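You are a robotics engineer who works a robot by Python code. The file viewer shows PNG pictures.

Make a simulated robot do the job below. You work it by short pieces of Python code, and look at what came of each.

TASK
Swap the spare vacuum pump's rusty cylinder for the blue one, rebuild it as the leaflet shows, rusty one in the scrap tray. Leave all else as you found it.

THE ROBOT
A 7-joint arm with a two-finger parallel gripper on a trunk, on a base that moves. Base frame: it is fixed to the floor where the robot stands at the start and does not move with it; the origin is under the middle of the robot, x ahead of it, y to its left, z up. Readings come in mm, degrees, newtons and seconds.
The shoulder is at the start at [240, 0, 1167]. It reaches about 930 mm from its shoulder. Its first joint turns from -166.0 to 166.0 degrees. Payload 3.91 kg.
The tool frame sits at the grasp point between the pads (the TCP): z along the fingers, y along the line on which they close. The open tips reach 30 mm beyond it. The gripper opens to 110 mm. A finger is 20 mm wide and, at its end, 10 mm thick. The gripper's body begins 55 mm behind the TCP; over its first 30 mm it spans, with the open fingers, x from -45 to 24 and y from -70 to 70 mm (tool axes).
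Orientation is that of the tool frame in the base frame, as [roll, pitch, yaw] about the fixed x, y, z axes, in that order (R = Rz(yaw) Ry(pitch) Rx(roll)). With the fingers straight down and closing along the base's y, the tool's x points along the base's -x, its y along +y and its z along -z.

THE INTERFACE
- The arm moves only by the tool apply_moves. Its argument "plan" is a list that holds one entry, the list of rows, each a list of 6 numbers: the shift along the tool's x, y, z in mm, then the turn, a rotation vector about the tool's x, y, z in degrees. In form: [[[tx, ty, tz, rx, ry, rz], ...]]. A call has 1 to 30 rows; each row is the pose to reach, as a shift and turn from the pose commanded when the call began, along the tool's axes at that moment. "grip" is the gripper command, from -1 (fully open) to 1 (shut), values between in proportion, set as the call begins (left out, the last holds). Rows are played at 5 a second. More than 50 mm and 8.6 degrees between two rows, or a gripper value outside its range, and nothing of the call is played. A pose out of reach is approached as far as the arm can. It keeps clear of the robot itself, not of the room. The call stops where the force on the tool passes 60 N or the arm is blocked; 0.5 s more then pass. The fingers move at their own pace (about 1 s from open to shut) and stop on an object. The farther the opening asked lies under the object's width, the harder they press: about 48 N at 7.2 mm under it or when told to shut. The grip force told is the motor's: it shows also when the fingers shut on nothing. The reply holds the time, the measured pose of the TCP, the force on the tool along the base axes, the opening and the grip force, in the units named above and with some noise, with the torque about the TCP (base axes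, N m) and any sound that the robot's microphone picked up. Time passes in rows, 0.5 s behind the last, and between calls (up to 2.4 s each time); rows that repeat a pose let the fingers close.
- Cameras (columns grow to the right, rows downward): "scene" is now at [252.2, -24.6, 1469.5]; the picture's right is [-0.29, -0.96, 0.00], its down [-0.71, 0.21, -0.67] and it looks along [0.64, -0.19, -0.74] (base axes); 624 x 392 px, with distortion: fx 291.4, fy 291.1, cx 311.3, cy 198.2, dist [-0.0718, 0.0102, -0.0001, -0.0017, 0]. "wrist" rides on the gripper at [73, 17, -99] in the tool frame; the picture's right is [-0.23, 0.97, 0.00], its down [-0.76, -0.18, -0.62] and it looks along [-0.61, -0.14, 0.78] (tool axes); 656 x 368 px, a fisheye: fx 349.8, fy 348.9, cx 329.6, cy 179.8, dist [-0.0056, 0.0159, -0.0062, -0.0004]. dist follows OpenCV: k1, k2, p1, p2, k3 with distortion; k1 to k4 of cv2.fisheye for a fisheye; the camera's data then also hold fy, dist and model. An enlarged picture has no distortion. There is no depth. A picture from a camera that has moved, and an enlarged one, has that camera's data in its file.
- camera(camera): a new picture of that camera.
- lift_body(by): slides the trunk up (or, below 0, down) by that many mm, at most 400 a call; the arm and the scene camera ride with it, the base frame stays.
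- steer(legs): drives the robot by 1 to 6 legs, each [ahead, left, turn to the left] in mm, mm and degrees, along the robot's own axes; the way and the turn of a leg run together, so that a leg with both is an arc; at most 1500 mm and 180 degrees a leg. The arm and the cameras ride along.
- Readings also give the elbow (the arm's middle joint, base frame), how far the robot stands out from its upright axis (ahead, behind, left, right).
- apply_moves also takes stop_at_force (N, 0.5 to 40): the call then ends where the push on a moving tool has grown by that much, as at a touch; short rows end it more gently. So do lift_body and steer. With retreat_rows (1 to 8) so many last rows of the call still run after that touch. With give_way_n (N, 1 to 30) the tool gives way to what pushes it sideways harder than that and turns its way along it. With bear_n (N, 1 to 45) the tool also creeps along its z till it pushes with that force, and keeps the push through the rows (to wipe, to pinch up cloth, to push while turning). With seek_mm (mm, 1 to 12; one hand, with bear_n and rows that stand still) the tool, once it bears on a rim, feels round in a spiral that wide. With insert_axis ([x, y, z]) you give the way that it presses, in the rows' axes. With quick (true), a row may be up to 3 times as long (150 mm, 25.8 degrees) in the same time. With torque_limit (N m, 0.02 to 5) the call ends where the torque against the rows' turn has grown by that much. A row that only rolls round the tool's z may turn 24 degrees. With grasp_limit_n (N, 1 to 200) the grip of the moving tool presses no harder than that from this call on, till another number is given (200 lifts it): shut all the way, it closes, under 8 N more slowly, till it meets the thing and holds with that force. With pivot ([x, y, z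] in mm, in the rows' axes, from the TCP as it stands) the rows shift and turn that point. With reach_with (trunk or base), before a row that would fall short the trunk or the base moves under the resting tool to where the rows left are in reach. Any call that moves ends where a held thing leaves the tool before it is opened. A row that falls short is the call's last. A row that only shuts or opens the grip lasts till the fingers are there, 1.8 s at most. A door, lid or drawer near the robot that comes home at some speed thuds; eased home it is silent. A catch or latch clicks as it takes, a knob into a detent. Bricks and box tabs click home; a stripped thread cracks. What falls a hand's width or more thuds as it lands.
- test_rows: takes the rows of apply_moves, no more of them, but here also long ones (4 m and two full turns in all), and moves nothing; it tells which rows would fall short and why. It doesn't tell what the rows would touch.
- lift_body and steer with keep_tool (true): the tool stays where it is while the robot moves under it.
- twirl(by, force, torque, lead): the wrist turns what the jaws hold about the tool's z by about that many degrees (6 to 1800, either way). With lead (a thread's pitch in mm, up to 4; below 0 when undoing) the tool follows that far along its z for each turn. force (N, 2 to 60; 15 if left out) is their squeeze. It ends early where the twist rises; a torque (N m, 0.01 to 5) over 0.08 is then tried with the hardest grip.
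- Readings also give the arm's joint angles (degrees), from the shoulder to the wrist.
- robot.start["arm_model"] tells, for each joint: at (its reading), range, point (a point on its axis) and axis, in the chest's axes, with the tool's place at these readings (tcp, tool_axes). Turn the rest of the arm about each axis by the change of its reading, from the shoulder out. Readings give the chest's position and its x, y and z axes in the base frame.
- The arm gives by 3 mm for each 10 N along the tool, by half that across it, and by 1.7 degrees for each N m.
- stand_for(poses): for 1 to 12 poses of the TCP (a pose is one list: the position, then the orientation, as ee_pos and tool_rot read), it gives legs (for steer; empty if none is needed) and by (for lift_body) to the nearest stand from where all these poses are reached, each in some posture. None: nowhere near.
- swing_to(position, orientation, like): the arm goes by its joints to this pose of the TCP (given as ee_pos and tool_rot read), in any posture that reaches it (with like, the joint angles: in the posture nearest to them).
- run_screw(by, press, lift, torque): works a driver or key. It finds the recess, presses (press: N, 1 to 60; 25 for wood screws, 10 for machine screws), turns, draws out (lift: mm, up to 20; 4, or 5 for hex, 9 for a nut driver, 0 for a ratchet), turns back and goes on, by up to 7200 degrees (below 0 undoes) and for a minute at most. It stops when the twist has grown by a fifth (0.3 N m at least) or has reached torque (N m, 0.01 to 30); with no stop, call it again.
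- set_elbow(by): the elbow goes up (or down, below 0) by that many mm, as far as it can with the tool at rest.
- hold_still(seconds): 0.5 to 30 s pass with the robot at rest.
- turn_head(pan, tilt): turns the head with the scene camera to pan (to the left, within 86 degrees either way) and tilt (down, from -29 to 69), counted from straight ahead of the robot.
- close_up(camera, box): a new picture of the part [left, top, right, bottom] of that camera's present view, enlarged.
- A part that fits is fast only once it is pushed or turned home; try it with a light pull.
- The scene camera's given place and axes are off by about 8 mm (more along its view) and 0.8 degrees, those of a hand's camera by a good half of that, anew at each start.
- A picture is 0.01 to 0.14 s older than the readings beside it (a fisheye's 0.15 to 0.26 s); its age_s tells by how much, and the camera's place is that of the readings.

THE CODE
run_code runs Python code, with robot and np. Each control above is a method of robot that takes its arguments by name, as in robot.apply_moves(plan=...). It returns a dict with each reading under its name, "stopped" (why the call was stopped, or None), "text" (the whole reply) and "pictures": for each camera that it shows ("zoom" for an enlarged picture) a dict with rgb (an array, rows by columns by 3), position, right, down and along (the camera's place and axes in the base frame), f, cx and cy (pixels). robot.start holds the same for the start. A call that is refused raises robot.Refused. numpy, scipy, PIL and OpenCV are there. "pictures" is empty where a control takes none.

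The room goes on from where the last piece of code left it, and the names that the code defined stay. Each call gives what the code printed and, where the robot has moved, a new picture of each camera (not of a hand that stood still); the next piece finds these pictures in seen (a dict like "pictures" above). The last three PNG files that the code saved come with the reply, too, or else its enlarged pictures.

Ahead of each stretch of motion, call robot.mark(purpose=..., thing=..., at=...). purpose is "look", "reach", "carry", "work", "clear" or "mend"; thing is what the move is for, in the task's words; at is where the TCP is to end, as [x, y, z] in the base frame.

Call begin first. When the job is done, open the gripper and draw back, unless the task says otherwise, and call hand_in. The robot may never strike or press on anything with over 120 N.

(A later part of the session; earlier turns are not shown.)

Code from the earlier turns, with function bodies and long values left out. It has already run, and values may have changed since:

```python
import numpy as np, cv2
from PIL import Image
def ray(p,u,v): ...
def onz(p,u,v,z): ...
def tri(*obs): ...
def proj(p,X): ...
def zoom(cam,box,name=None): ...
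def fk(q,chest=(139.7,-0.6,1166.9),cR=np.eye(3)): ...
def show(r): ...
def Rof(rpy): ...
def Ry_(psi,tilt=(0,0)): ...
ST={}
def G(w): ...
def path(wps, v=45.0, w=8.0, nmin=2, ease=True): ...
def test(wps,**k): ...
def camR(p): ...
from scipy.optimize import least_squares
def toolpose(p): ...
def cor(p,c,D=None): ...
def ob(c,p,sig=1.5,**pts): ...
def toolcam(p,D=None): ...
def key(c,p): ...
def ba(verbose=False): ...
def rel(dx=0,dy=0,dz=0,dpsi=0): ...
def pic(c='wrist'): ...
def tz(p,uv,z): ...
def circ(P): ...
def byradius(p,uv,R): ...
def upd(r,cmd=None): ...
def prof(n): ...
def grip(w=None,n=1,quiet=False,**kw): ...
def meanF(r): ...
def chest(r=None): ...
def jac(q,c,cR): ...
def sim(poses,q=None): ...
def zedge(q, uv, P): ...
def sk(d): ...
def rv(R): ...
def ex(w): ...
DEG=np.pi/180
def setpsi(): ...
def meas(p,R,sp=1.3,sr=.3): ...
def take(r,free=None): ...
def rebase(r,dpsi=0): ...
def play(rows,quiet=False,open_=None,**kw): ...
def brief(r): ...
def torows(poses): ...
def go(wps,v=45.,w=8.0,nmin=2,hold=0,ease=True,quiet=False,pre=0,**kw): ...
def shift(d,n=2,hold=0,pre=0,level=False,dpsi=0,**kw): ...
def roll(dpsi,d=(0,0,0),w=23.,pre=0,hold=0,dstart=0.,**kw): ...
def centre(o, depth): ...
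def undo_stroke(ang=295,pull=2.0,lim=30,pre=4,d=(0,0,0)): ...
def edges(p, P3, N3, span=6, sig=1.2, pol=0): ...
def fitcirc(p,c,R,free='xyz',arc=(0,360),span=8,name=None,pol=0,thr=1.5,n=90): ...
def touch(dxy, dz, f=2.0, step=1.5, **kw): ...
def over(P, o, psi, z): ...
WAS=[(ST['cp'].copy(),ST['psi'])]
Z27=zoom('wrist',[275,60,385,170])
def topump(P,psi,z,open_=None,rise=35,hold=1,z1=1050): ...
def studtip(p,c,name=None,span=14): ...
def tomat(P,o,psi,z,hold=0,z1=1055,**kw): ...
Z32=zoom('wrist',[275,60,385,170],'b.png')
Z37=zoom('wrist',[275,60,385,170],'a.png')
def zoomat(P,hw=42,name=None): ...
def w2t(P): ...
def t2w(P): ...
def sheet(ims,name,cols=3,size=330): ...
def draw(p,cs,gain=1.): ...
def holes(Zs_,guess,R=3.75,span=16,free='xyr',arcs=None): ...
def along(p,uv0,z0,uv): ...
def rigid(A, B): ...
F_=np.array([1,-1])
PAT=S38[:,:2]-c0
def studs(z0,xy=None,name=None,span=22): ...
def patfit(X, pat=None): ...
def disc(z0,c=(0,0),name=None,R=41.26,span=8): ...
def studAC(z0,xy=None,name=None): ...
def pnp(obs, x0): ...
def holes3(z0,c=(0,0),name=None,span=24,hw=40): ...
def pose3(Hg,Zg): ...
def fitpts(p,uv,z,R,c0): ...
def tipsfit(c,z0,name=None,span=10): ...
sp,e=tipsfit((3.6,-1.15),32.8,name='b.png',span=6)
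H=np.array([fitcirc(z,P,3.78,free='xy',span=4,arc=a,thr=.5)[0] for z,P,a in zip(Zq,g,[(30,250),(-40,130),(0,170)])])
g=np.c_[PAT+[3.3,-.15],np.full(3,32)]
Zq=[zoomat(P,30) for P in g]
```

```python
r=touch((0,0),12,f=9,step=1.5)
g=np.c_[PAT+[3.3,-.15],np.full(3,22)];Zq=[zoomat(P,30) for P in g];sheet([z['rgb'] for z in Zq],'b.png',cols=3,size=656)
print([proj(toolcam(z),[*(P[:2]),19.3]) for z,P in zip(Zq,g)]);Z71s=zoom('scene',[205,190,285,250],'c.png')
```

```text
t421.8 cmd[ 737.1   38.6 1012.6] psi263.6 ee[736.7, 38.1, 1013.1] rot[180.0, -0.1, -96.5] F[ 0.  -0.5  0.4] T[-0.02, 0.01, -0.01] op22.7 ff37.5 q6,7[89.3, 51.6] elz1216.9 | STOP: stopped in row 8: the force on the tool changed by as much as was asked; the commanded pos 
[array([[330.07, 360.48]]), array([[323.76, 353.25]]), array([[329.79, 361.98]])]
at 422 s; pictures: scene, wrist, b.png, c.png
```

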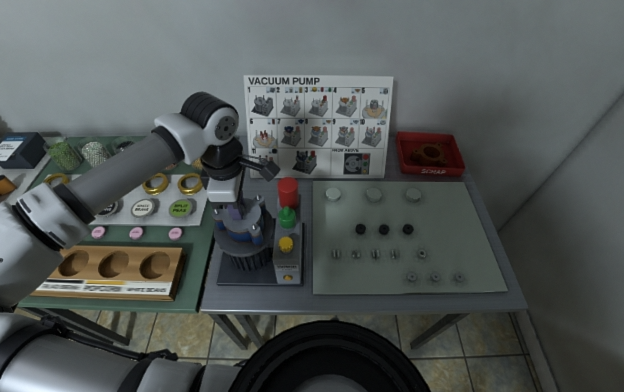

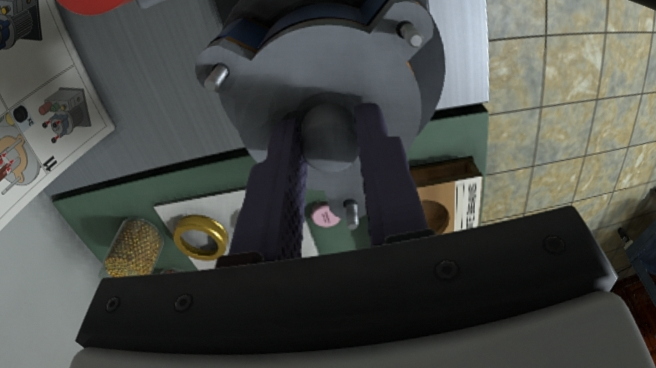

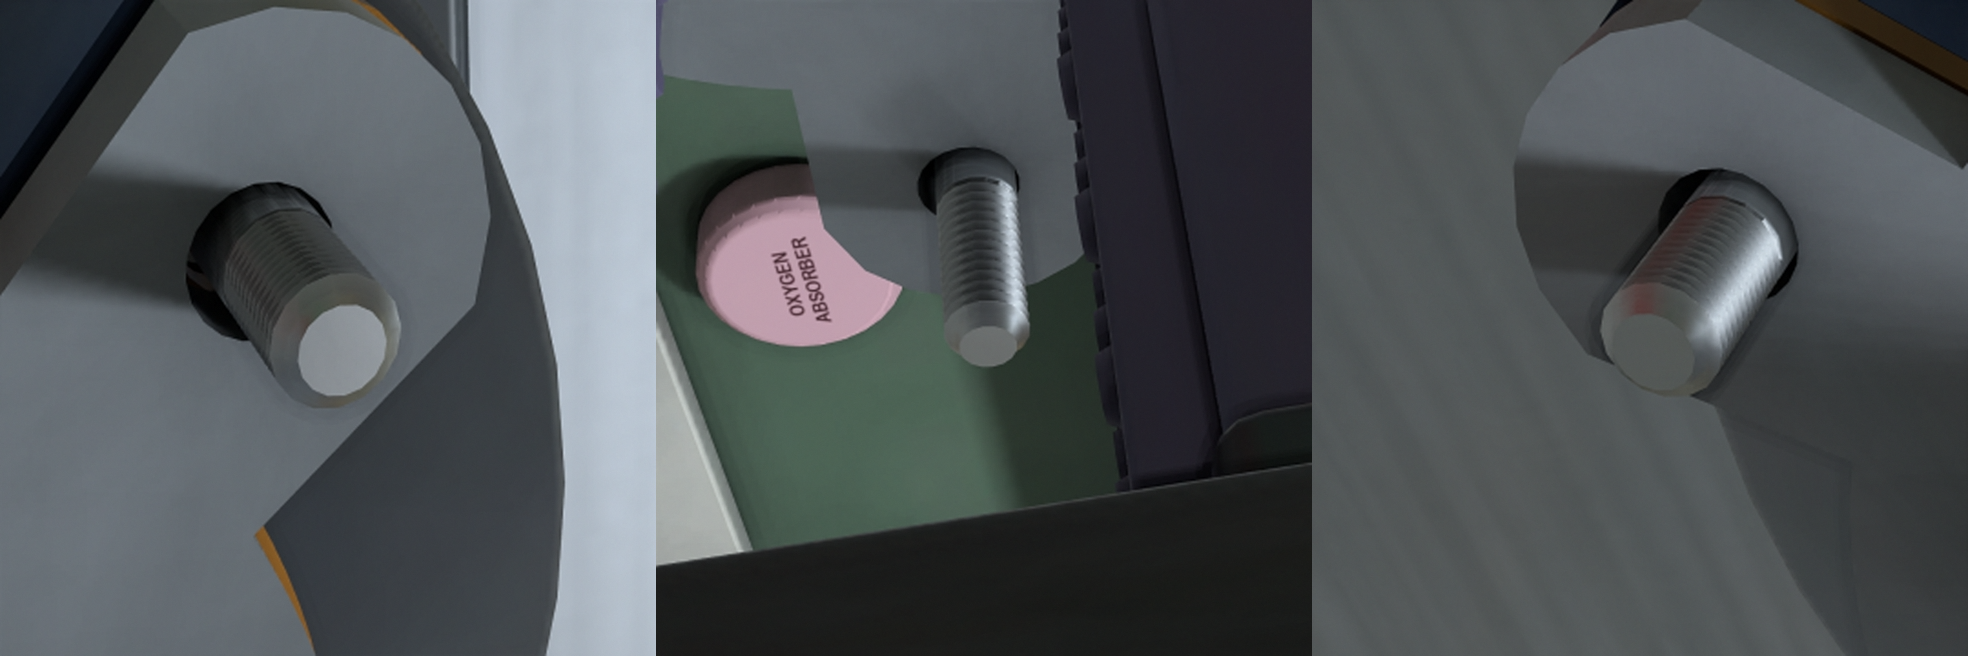

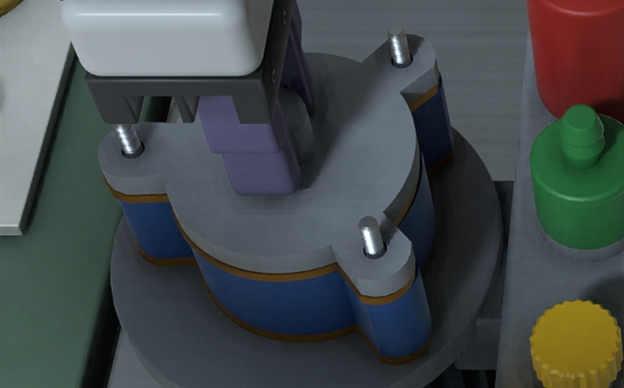

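```python
robot.mark(purpose='clear',thing='cover',at=[737,39,1055])
ST['load']=0
r=play([[0,0,.4,0,0,0]]*3,open_=32)
sp,e=tipsfit((3.9,.4),19.5,name='b.png',span=14);cd=disc(36,c=(3.3,-.1),name='a.png');print(sp,e,cd,cd[0][2]-sp[0][2],'DC',t2w(sp[0]))
WP=[]
for (c,psi),Zw_,uv in zip(WAS,(Z27,Z32,Z37),((325,424),(319,455),(332,446))):
    zt={0:30.4,1:27.6,2:28.5}[len(WP)];o=tz(Zw_,[uv],zt)[0];WP.append(c+Ry_(psi)@o);print(o,WP[-1],toolpose(Zw_)[0]+toolpose(Zw_)[1]@o)
```

```text
t422.7 cmd[ 737.1   38.6 1013.8] psi263.6 ee[736.4, 38.6, 1015.8] rot[180.0, -0.1, -96.5] F[-0.03  0.09  0.2 ] T[0.04, 0.01, 0.0] op31.9 ff0.0 q6,7[89.4, 51.6] elz1221.5  
(array([ 3.61,  0.41, 20.03]), np.float64(0.08672750437732368), np.float64(0.41187919616581325)) [(0.057, 55), (0.103, 35), (0.05, 85)] (array([ 3.26, -0.73, 38.75, 41.26]), 0.045, 107) 18.720845670734736 DC [736.24  35.07 993.76]
[ 1.07 -0.02 30.4 ] [ 614.76 -346.24  818.82] [ 616.44 -345.28  819.35]
[ 0.21 -0.68 27.6 ] [ 607.76 -405.54  819.28] [ 607.72 -406.01  819.78]
[ 0.22  0.31 28.5 ] [ 598.63 -465.43  820.21] [ 599.15 -466.25  821.42]
at 423 s; pictures: scene, wrist, b.png, a.png
```

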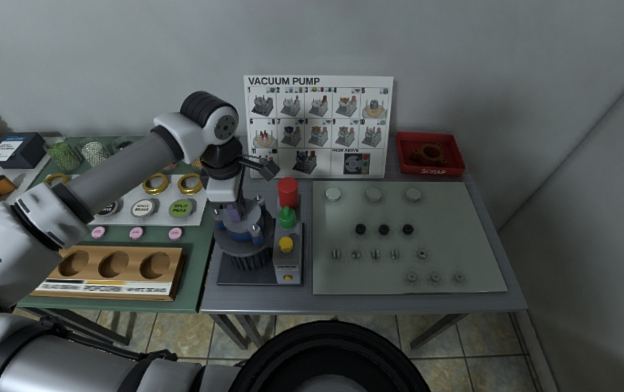

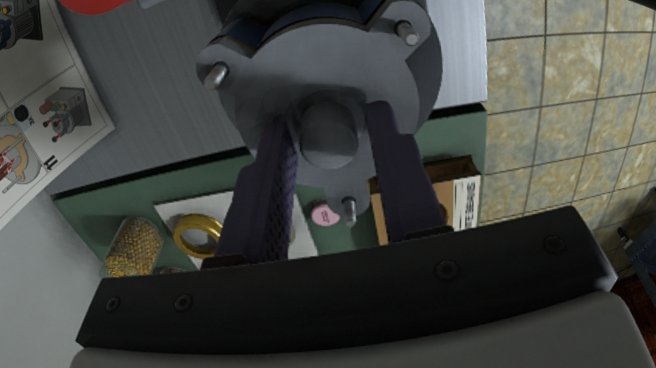

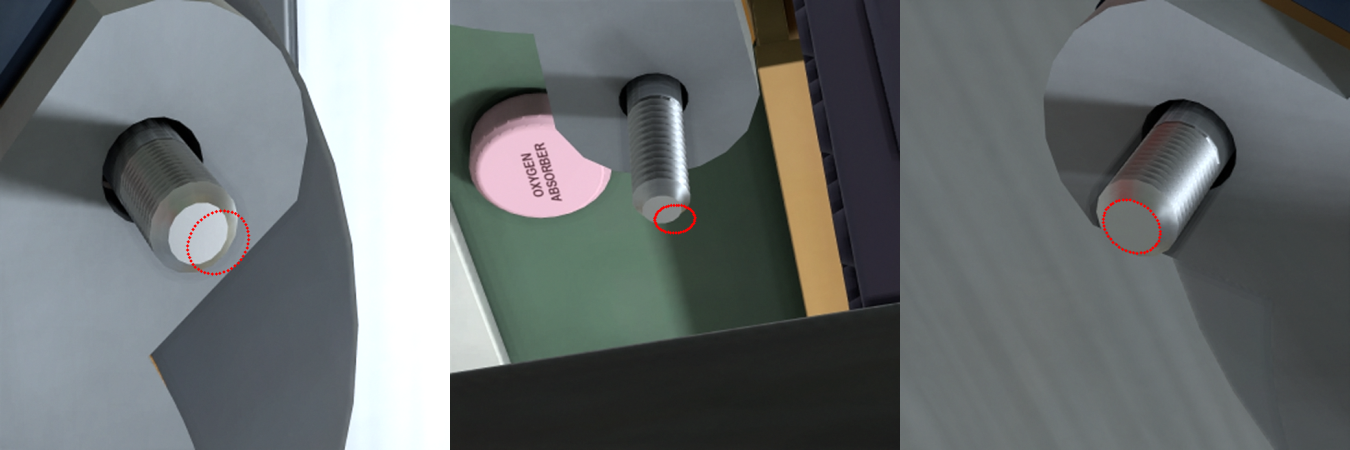

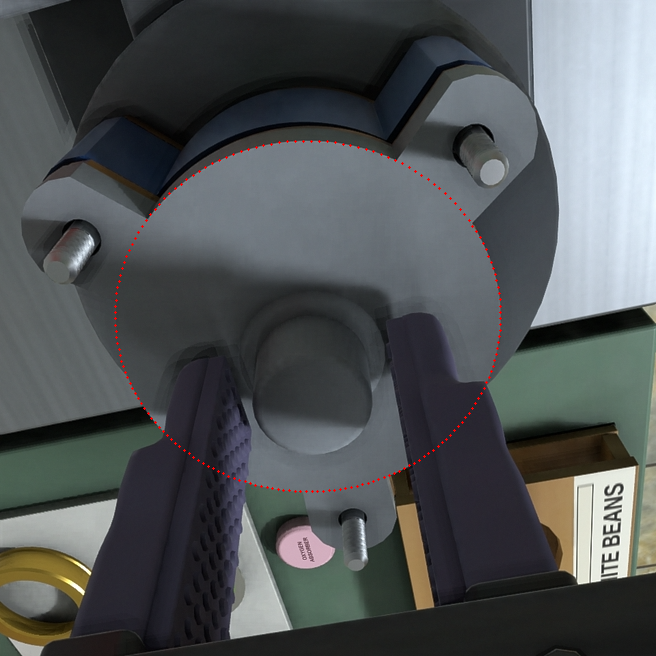

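```python
def fitarcs(p,x0,arcs,spans=(8,4,2.5),name=None,thr=.5,free='xyz',gain=2.2):
    # arcs: (dz, R, from, to); one common centre
    x=np.array(x0[:3],float);q=toolcam(p);o=q['position'];idx=['xyz'.index(k) for k in free]
    for sp in spans:
        D=[];DZ=[];RR=[]
        for dz,R,a0,a1 in arcs:
            a=np.radians(np.linspace(a0,a1,int(abs(a1-a0)/4*R/10)+8));N=np.c_[np.cos(a),np.sin(a),0*a]
            E,s=edges(p,x+[0,0,dz]+R*N,N,sp)
            for e in E[s>thr]: D.append(ray(q,*e)[1]);DZ.append(dz);RR.append(R)
        D=np.array(D);DZ=np.array(DZ);RR=np.array(RR)
        def res(v):
            y=x.copy();y[idx]=v;P=o+D*((y[2]+DZ-o[2])/D[:,2])[:,None];return np.linalg.norm(P[:,:2]-y[:2],axis=1)-RR
        so=least_squares(res,x[idx],loss='cauchy',f_scale=.06);x[idx]=so.x
    if name:
        im=np.clip(p['rgb']*float(gain),0,255).astype(np.uint8).copy()
        for dz,R,a0,a1 in arcs:
            a=np.radians(np.linspace(a0,a1,int(abs(a1-a0)/8*R/10)+5))
            for u in proj(q,x+[0,0,dz]+R*np.c_[np.cos(a),np.sin(a),0*a]): cv2.circle(im,tuple(int(round(k)) for k in u),1,(255,0,0),-1)
        Image.fromarray(im).save(name)
    return x,round(float(np.median(np.abs(res(so.x)))),3),len(D)
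WARC=[(0,10,75,285),(3.9,10,-70,70),(0,3.54,-70,70),(3.9,3.54,115,245)]
def towash(P,psi,z,open_=30,z1=1055):
    c=ST['cp'];p0=ST['psi'];f=lambda a:p0+(psi-p0)*a;T=(P[0],P[1],z,psi)
    return go([(c[0],c[1],c[2]+22,p0),(c[0],c[1]-10,z1,f(.05)),(c[0]+(T[0]-c[0])*.45,-150,z1,f(.5)),(T[0]+(c[0]-T[0])*.1,T[1]+35,max(z+95,945),f(.9)),(T[0],T[1],z+28,psi),T],hold=2,open_=open_)
robot.mark(purpose='reach',thing='near washer',at=[615.2,-346,846])
r=towash((615.2,-346),330,846.5)
Z72=zoom('wrist',[275,70,385,180]);print(fitarcs(Z72,(0,0,27.5),WARC,spans=(20,8,3),name='a.png'),toolpose(Z72)[0])
```

```text
t426.2 cmd[ 615.2 -345.9  847.3] psi330.0 ee[615.4, -345.2, 849.2] rot[179.9, 0.1, -29.8] F[-0.27 -0.49 -0.53] T[-0.02, 0.03, 0.0] op30.0 ff0.1 q6,7[66.1, -83.7] elz1202.8  
(array([ 0.26,  0.23, 29.17]), 0.021, 142) [ 614.82 -344.66  848.86]
at 426 s; pictures: scene, wrist, a.png
```

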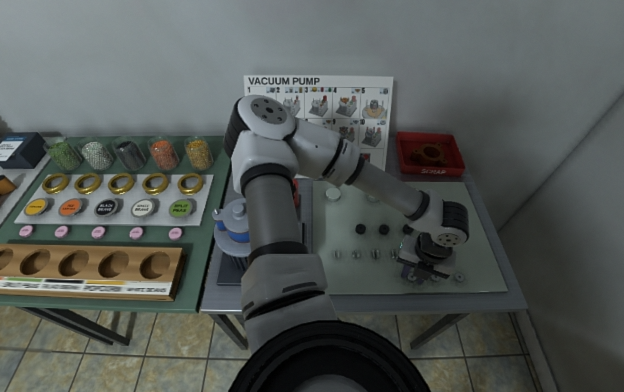

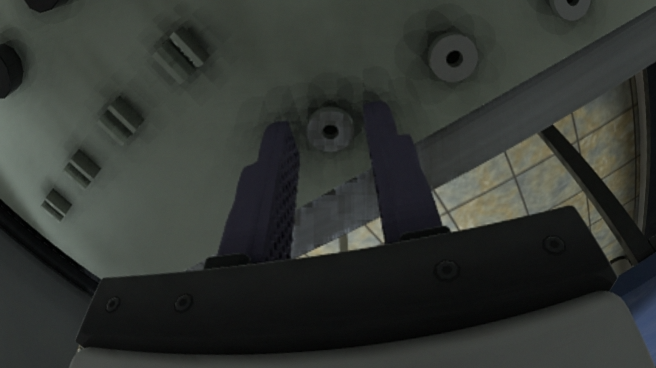

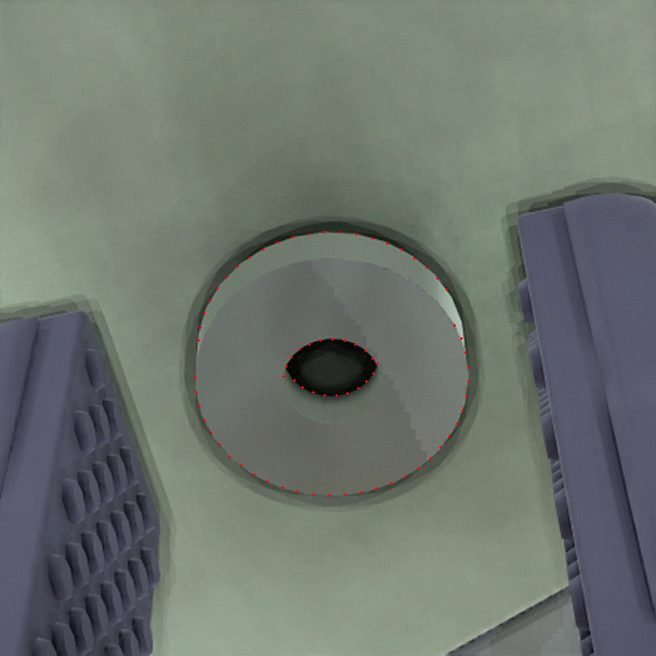

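```python
def wfit(z=27.3,c=(0,0),name='a.png',held=False,spans=(20,8,3)):
    Z=zoom('wrist',[275,70,385,180])
    arcs=[(0,10,125,235),(3.9,10,-55,55),(0,3.54,-70,70),(0,10,-55,55)] if held else WARC
    return fitarcs(Z,(c[0],c[1],z),arcs,spans=spans,name=name),Z
def pickwasher(x):
    for k in range(3):
        if abs(x[2]-27.1)<0.75 and abs(x[0])<2.0 and abs(x[1])<2.0: break
        d=np.array([x[0]*.5*(abs(x[0])>1),x[1]*.5*(abs(x[1])>1),x[2]-27.1])
        play([[*d,0,0,0]]*3);(x,e,n),Z=wfit(27.1,x[:2]-d[:2]);print('  washer',x,e,n)
    r=play([[0]*6]*6,grip=1.0,grasp_limit_n=18)
    r=shift((0,0,8),n=3,hold=2)
    (x2,e,n),Z=wfit(x[2],(x[0],0),held=True,name='b.png',spans=(14,6,3));print('  held',x2,e,n);return x2,r
robot.mark(purpose='carry',thing='near washer',at=[694.6,7.9,1009])
wx,r=pickwasher(np.array([.26,.23,29.17]))
```

```text
t426.9 cmd[ 615.3 -345.9  845.7] psi330.0 ee[615.9, -344.8, 848.3] rot[179.9, 0.1, -29.8] F[-0.07  0.23 -0.05] T[-0.03, -0.02, 0.03] op30.0 ff0.1 q6,7[66.0, -83.5] elz1201.8  
  washer [-0.44  0.89 27.35] 0.022 141
t429.8 cmd[ 615.4 -346.   846. ] psi330.0 ee[616.5, -347.3, 848.1] rot[179.9, 0.1, -29.8] F[-0.01  0.05 -0.07] T[0.02, -0.03, 0.0] op18.0 ff14.2 q6,7[66.0, -83.5] elz1201.8  
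t431.2 cmd[ 615.5 -346.   853.9] psi330.0 ee[616.3, -346.8, 854.1] rot[179.9, 0.1, -29.8] F[ 0.    0.03 -0.25] T[-0.02, 0.03, -0.02] op18.0 ff14.6 q6,7[66.4, -83.4] elz1206.8  
  held [-0.59 -0.04 27.12] 0.046 117
at 431 s; pictures: scene, wrist, a.png, b.png
```

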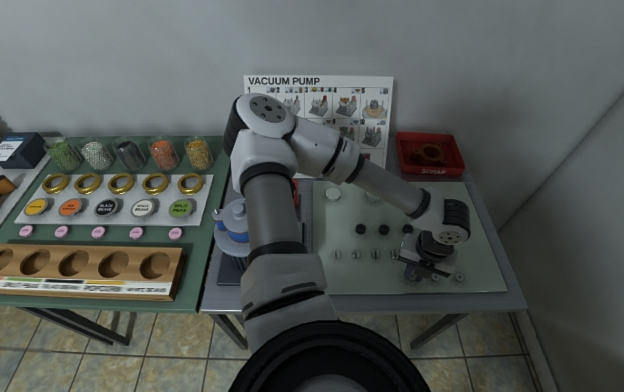

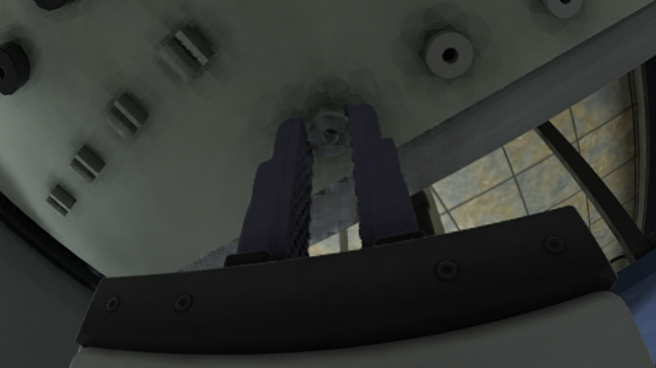

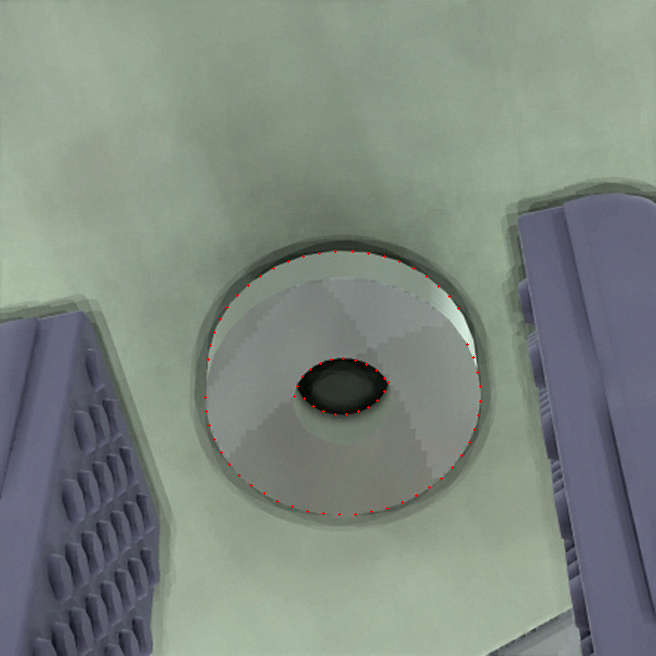

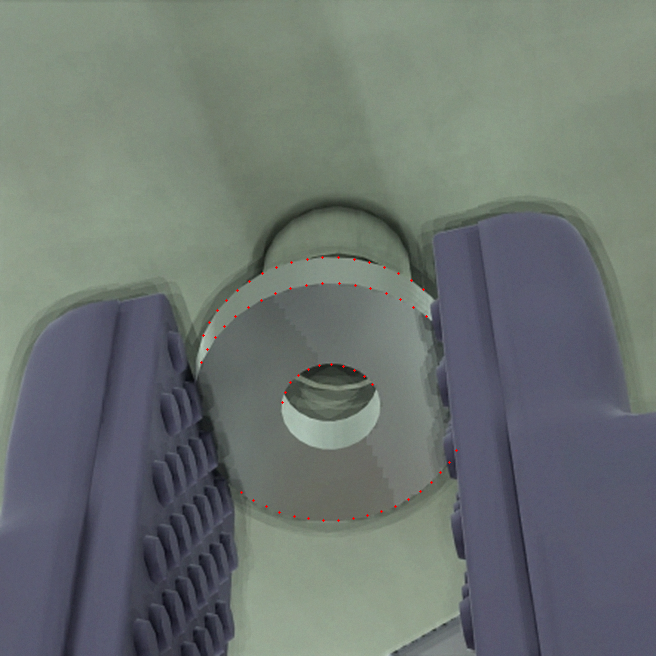

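```python
STUD=np.c_[(PAT*F_)@np.array([[np.cos(263.5*DEG),np.sin(263.5*DEG)],[-np.sin(263.5*DEG),np.cos(263.5*DEG)]])+[736.6,35.2],np.full(3,994.3)];print(STUD)
def tostud(i,o,psi,z,z1=1056,**kw):
    c=ST['cp'];p0=ST['psi'];f=lambda a:p0+(psi-p0)*a;T=over(STUD[i],o,psi,z)
    mid=(c[0]+(T[0]-c[0])*.3,min(-200,c[1]+(T[1]-c[1])*.25),990,f(.35))
    return go([rel(0,0,28),mid,((mid[0]+T[0])/2,-130,z1+6,f(.65)),(T[0],T[1]-22,z1+2,f(.96)),(T[0],T[1],z+10,psi),T],hold=2,**kw)
def seestuds(ids,name='b.png',hw=24):
    g=np.array([w2t(P) for P in STUD]);Zq=[zoomat(g[i],hw) for i in ids];sheet([draw(z,[[*g[i],2.0]],1.6) for z,i in zip(Zq,ids)],name,cols=len(ids),size=656);return g,Zq
r=tostud(0,wx,303,1029.5)
g,Zq=seestuds([0,1,2]);print(g)
```

```text
[[694.82   7.34 994.3 ]
 [742.79  86.8  994.3 ]
 [770.45  -1.67 994.3 ]]
t434.5 cmd[ 695.     6.8 1029.5] psi303.0 ee[693.9, 6.9, 1031.0] rot[-180.0, 0.0, -57.2] F[0.15 0.03 0.14] T[-0.02, -0.01, 0.01] op18.0 ff14.6 q6,7[91.0, 4.7] elz1222.5  
[[ -0.56  -0.09  35.25]
 [-41.08 -83.6   35.25]
 [ 48.18 -58.62  35.25]]
at 435 s; pictures: scene, wrist, b.png
```

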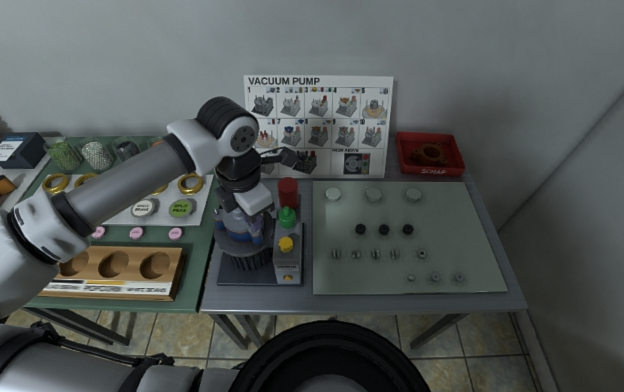

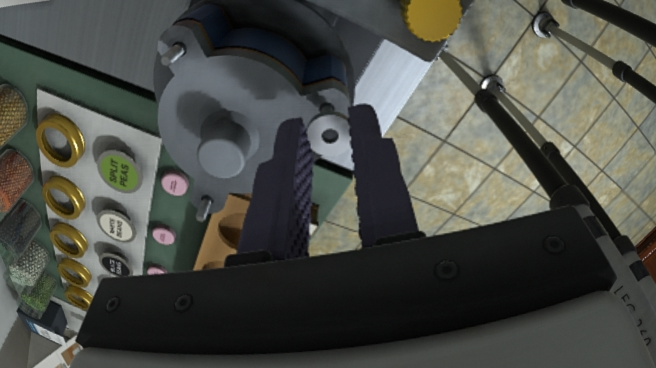

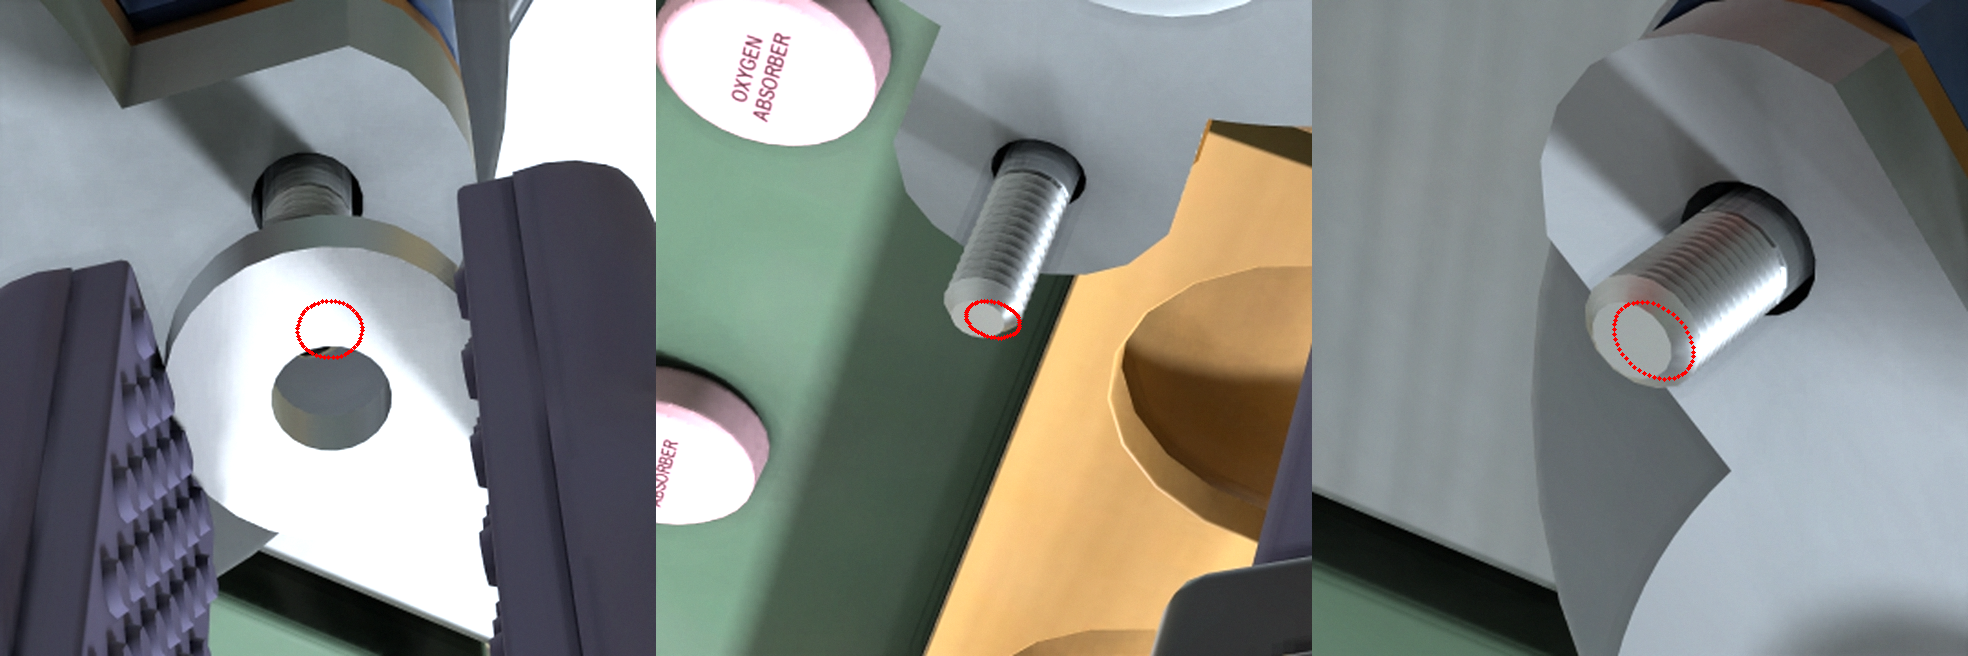

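```python
def locate(Zq,g,picks,ids,name='b.png'):
    X=[fitcirc(z,tz(z,[uv],g[i][2])[0],2.0,free='xy',span=5,arc=(0,356),thr=.4)[0] for z,uv,i in zip(Zq,picks,ids)]
    sheet([draw(z,[x],1.2) for z,x in zip(Zq,X)],name,cols=len(X),size=656)
    c,th,e=patfit(X,PAT[ids]) if False else patfit2(X,ids,g)
    R=np.array([[np.cos(th*DEG),-np.sin(th*DEG)],[np.sin(th*DEG),np.cos(th*DEG)]]);return np.c_[PAT@R.T+c[:2],np.full(3,c[2])],th+263.5-ST['psi'] if False else th
def patfit2(X,ids,g): return patfit(X,PAT[ids])
S,th=locate(Zq[1:],g,[(978-656,319),(1636-1312,338)],[1,2]);print(S,th,ST['psi']-263.5)
ra=fitpts(Zq[0],[(264,212),(275,192),(305,182),(335,188),(350,207)],S[0,2]+14,3.0,g[0]);print(ra)
(wx2,e,n),Z=wfit(27.1,wx[:2],held=True,name='a.png',spans=(6,3));print(wx2,e)
```

```text
[[ -0.31  -1.28  35.35]
 [-40.86 -84.77  35.35]
 [ 48.41 -59.83  35.35]] 39.47724528648304 39.498519831489375
[-0.24 -1.44 49.35  3.  ]
[-0.48 -0.03 27.  ] 0.036
at 435 s; pictures: b.png, a.png
```

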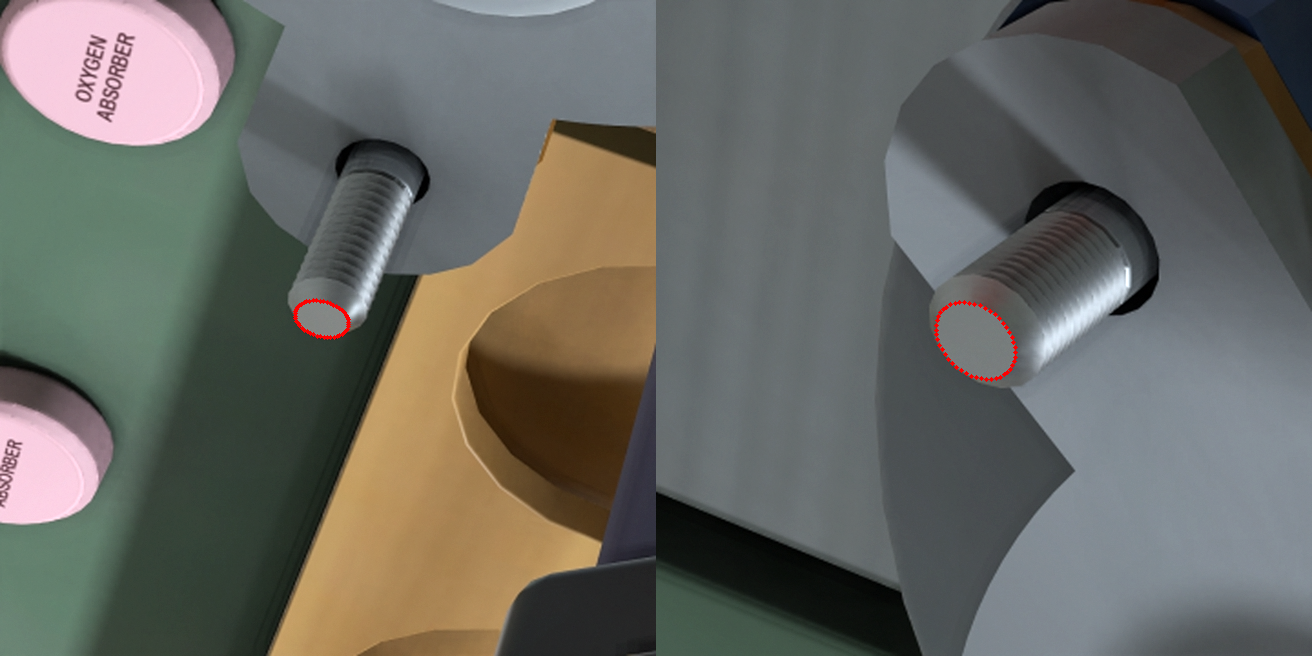

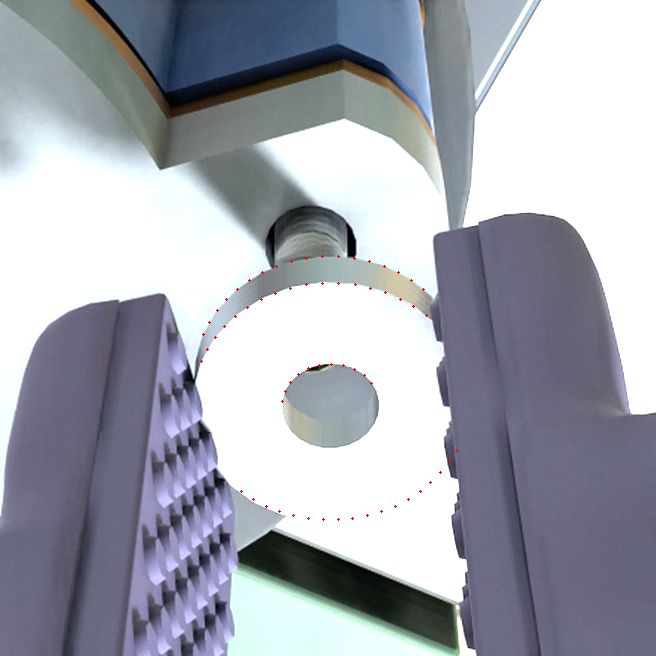

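```python
r=play([[.1,-.7,z,0,0,0] for z in (1.5,3,4.2,5.4,6.6,8,10,12,12,12)],stop_at_force=4)
Z73=zoom('wrist',[285,85,375,175],'a.png')
```

```text
t436.8 cmd[ 695.6    7.1 1017.7] psi303.0 ee[694.0, 6.1, 1018.6] rot[-180.0, 0.0, -57.1] F[0.04 0.11 0.  ] T[0.0, 0.02, -0.01] op18.0 ff14.3 q6,7[90.1, 4.6] elz1218.5
at 437 s; pictures: scene, wrist, a.png
```

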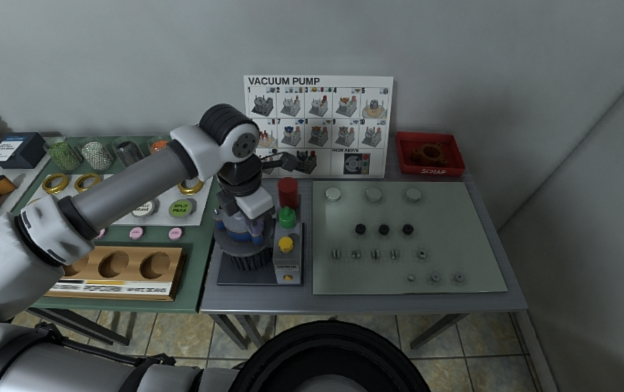

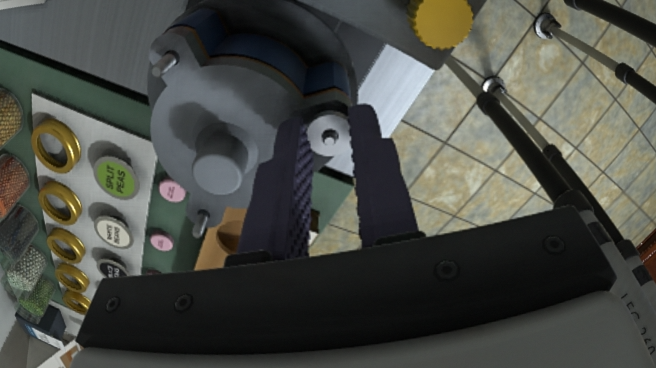

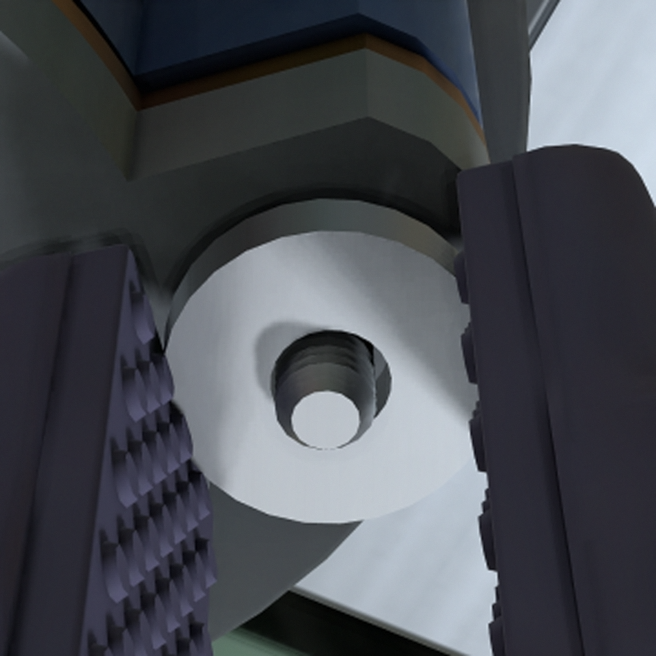

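```python
print({k:v for k,v in ST.items() if k in('cp','psi','load')})
print(WARC)
Z=zoom('wrist',[275,70,385,180],'a.png')
```

```text
{'cp': array([ 695.6 ,    7.11, 1017.7 ]), 'psi': np.float64(302.99966995702107), 'load': 0}
[(0, 10, 75, 285), (3.9, 10, -70, 70), (0, 3.54, -70, 70), (3.9, 3.54, 115, 245)]
at 437 s; pictures: a.png
```

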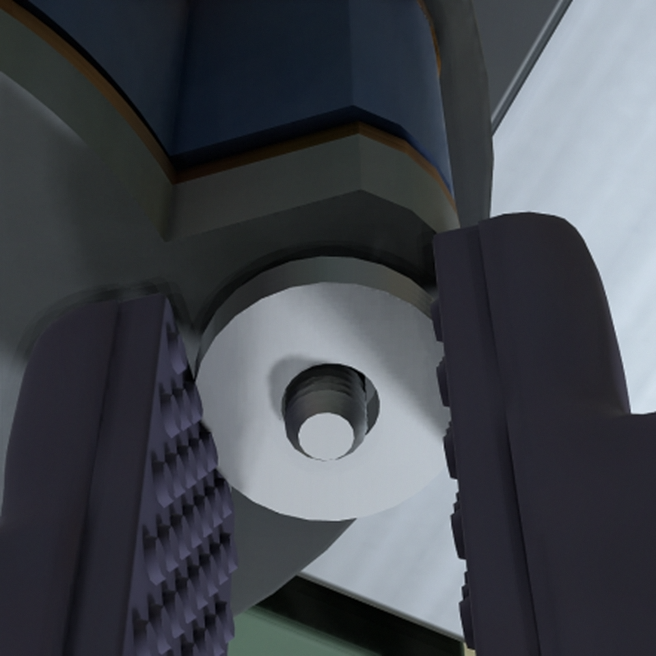

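```python
robot.mark(purpose='carry',thing='washer',at=[695.6,7.1,1008.5])
r=touch((0,-0.25),10.5,f=6.,step=2.0)
Z=zoom('wrist',[275,70,385,180],'a.png')
```

```text
t438.2 cmd[ 695.8    7.2 1007.2] psi303.0 ee[695.6, 7.0, 1009.1] rot[-180.0, 0.0, -57.2] F[-0.5 -0.1  3.1] T[-0.04, 0.01, 0.03] op18.0 ff14.6 q6,7[89.4, 4.5] elz1212.4
at 438 s; pictures: scene, wrist, a.png
```

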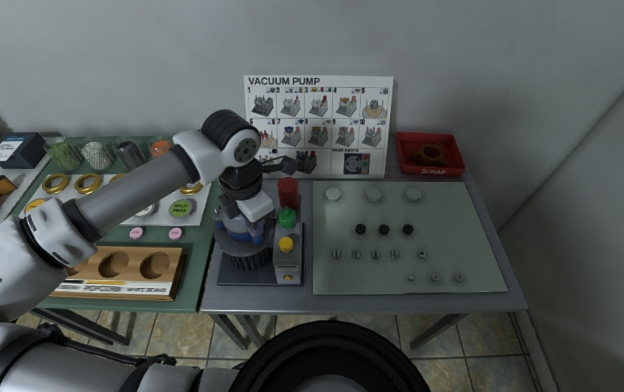

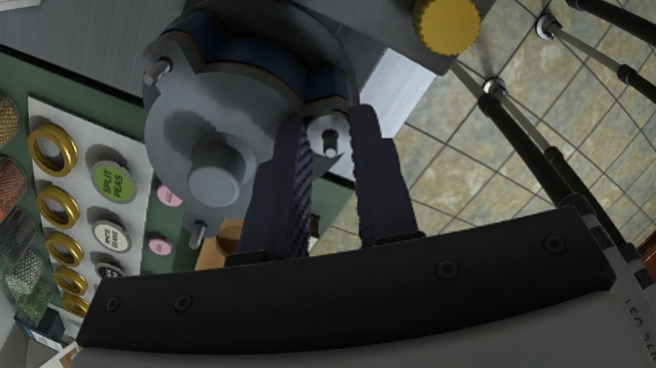

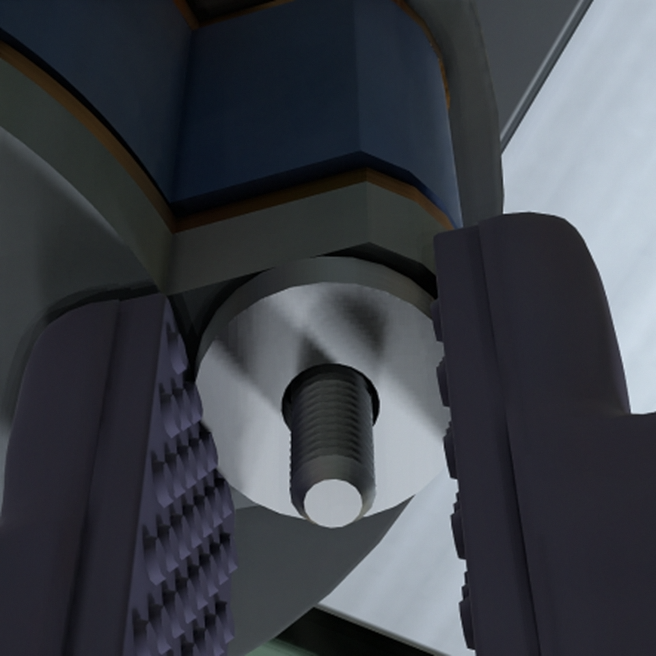

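```python
(x,e,n),Z=wfit(27.3,(0,0),held=True,name='b.png',spans=(10,5,3));print(x,e,n)
for z in (14,15,16,17):
    P=tz(Z,[(333,502)],z)[0];print(z,P)
c=fitcirc(Z,tz(Z,[(333,502)],15)[0],2.0,free='xyz',span=5,arc=(0,356),thr=.4);print(c)
print(w2t(STUD[0]))
```

```text
[-0.49 -0.03 27.06] 0.038 118
14 [-0.07  0.2  14.  ]
15 [-0.74  0.06 15.  ]
16 [-1.4  -0.09 16.  ]
17 [-2.07 -0.24 17.  ]
(array([-1.48, -0.14, 15.98,  2.  ]), 0.016, 90)
[-0.61  0.79 12.9 ]
at 438 s; pictures: b.png
```

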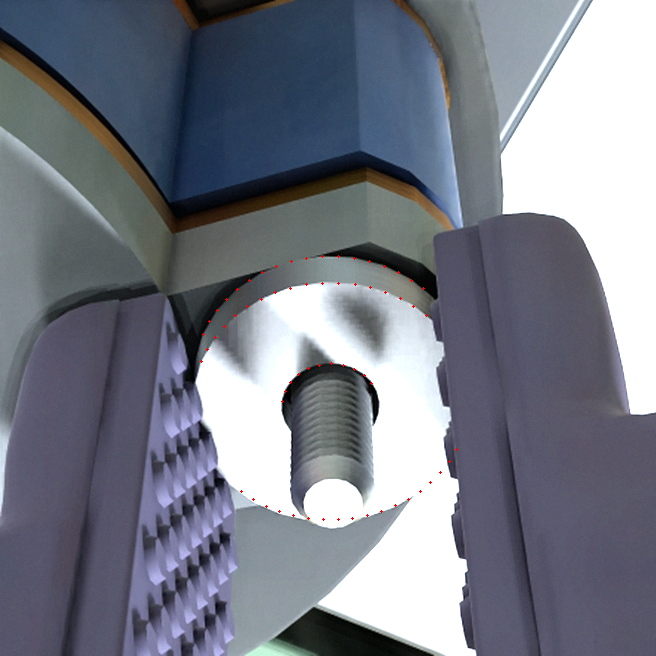

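```python
robot.mark(purpose='clear',thing='washer',at=[695.8,7.2,1030])
r=play([[0]*6]*3,open_=30)
Z0=zoom('wrist',[275,70,385,180],'b.png')
robot.mark(purpose='reach',thing='second washer',at=[607.7,-405.7,846.5])
r=towash((607.7,-405.7),325,846.8)
(x,e,n),Z=wfit(27.3,(0,0));print(x,e,n)
```

```text
t439.4 cmd[ 695.8    7.2 1007.3] psi303.0 ee[694.6, 6.5, 1008.2] rot[-179.9, 0.0, -57.2] F[-0.13  0.01  2.38] T[0.01, 0.0, -0.01] op29.9 ff0.1 q6,7[89.4, 4.5] elz1212.4  
t442.9 cmd[ 607.5 -405.7  846.9] psi325.0 ee[606.4, -405.9, 847.4] rot[179.8, -0.1, -35.2] F[ 0.32  0.13 -0.35] T[-0.02, 0.01, 0.03] op29.9 ff0.1 q6,7[69.9, -80.1] elz1179.5  
[ 1.13 -1.6  27.7 ] 0.023 139
at 443 s; pictures: scene, wrist, b.png, a.png
```

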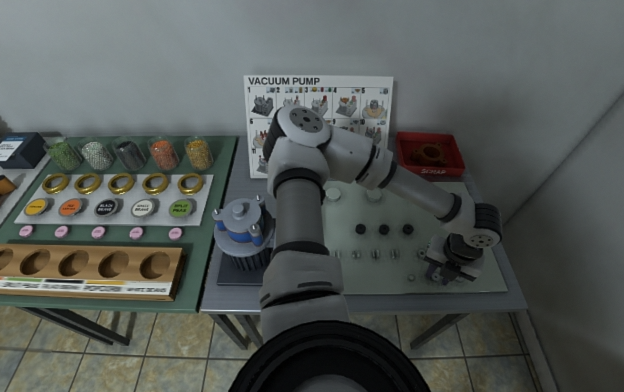

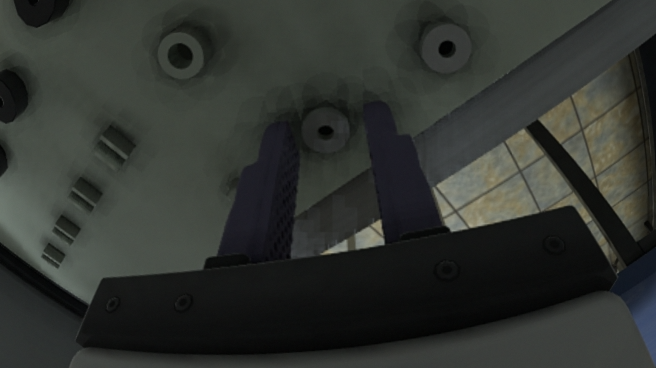

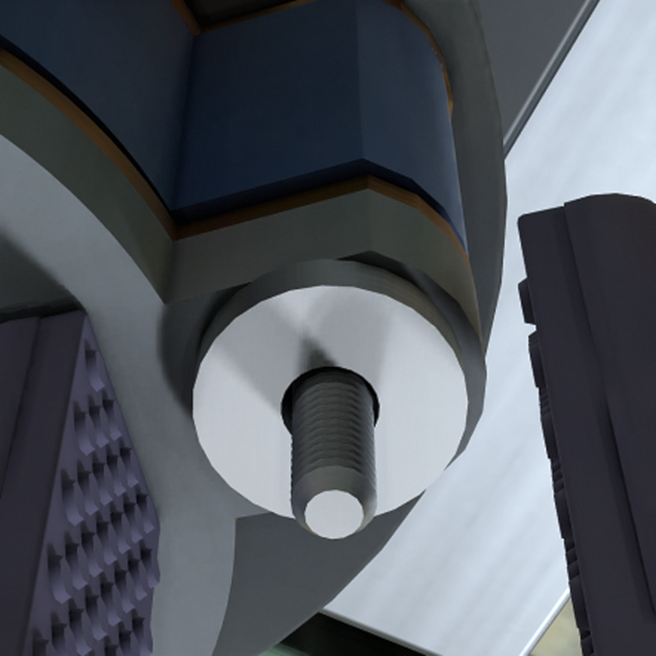

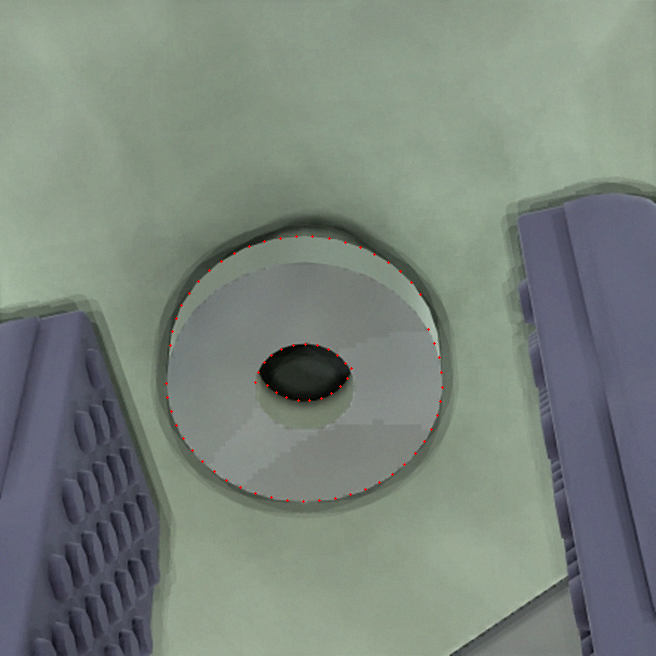

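```python
r=play([[0.5,-0.9,0.3,0,0,0]]*7,grip=1.0,grasp_limit_n=18)
robot.mark(purpose='carry',thing='second washer',at=[742.8,86.8,1008.5])
r=shift((0,0,8),n=3,hold=2)
(x2,e,n),Z=wfit(27.3,(0.5,0),held=True,name='b.png',spans=(14,6,3));print('held',x2,e,n)
```

```text
t444.8 cmd[ 608.5 -405.3  846.7] psi325.0 ee[608.3, -405.8, 848.7] rot[179.8, -0.1, -34.7] F[-0.08  0.1   0.18] T[0.0, -0.03, -0.04] op19.0 ff14.5 q6,7[69.8, -80.2] elz1182.1  
t446.0 cmd[ 608.5 -405.3  854.7] psi325.0 ee[607.5, -404.9, 855.3] rot[179.8, -0.2, -34.7] F[ 0.02  0.27 -0.19] T[-0.02, 0.01, 0.01] op19.0 ff14.6 q6,7[70.2, -80.0] elz1182.4  
held [ 0.09 -0.15 27.46] 0.022 123
at 446 s; pictures: scene, wrist, b.png
```

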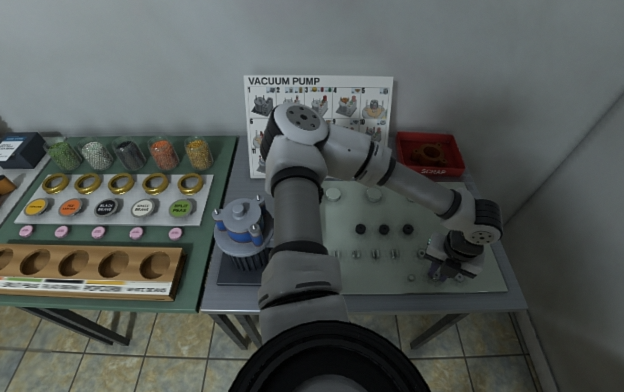

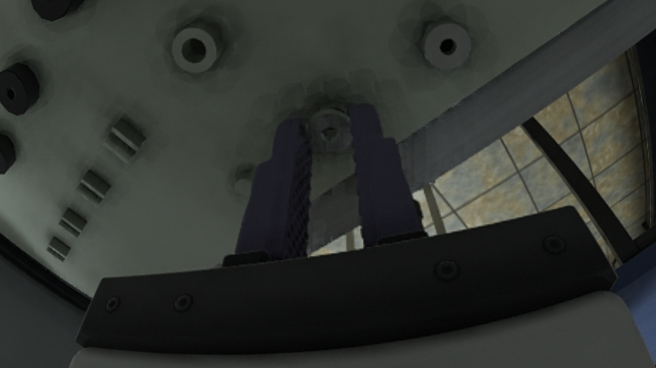

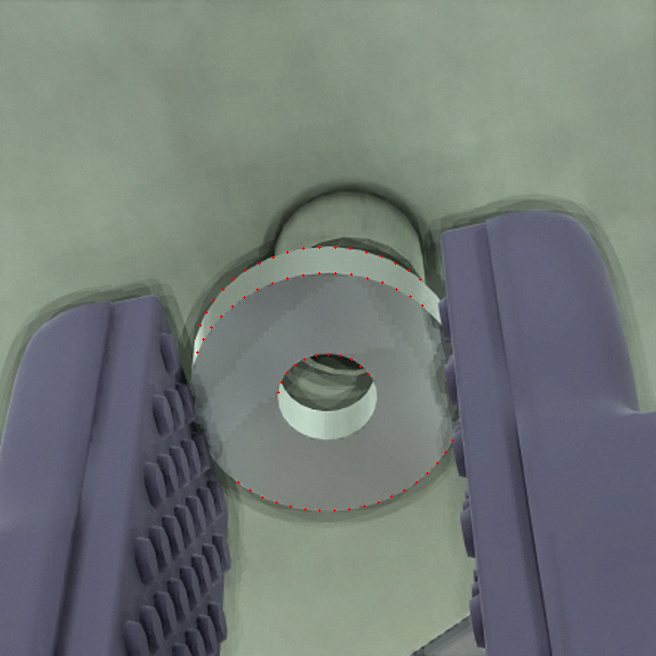

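```python
oW=x2.copy()
r=tostud(1,oW,354,1029.5)
g,Zq=seestuds([0,1,2]);print(g)
(x3,e,n),Z=wfit(27.4,oW[:2],held=True,name='a.png',spans=(8,4,3));print('held',x3,e,n)
```

```text
t449.7 cmd[ 742.9   86.6 1029.5] psi354.0 ee[744.5, 85.7, 1029.9] rot[179.9, 0.2, -6.0] F[-0.09  0.44 -0.18] T[0.01, 0.0, -0.01] op19.0 ff14.7 q6,7[88.8, -30.3] elz1236.8  
[[-39.49  83.84  35.23]
 [ -0.11  -0.2   35.23]
 [ 36.67  84.87  35.22]]
held [ 0.11 -0.14 27.49] 0.021 122
at 450 s; pictures: scene, wrist, b.png, a.png
```

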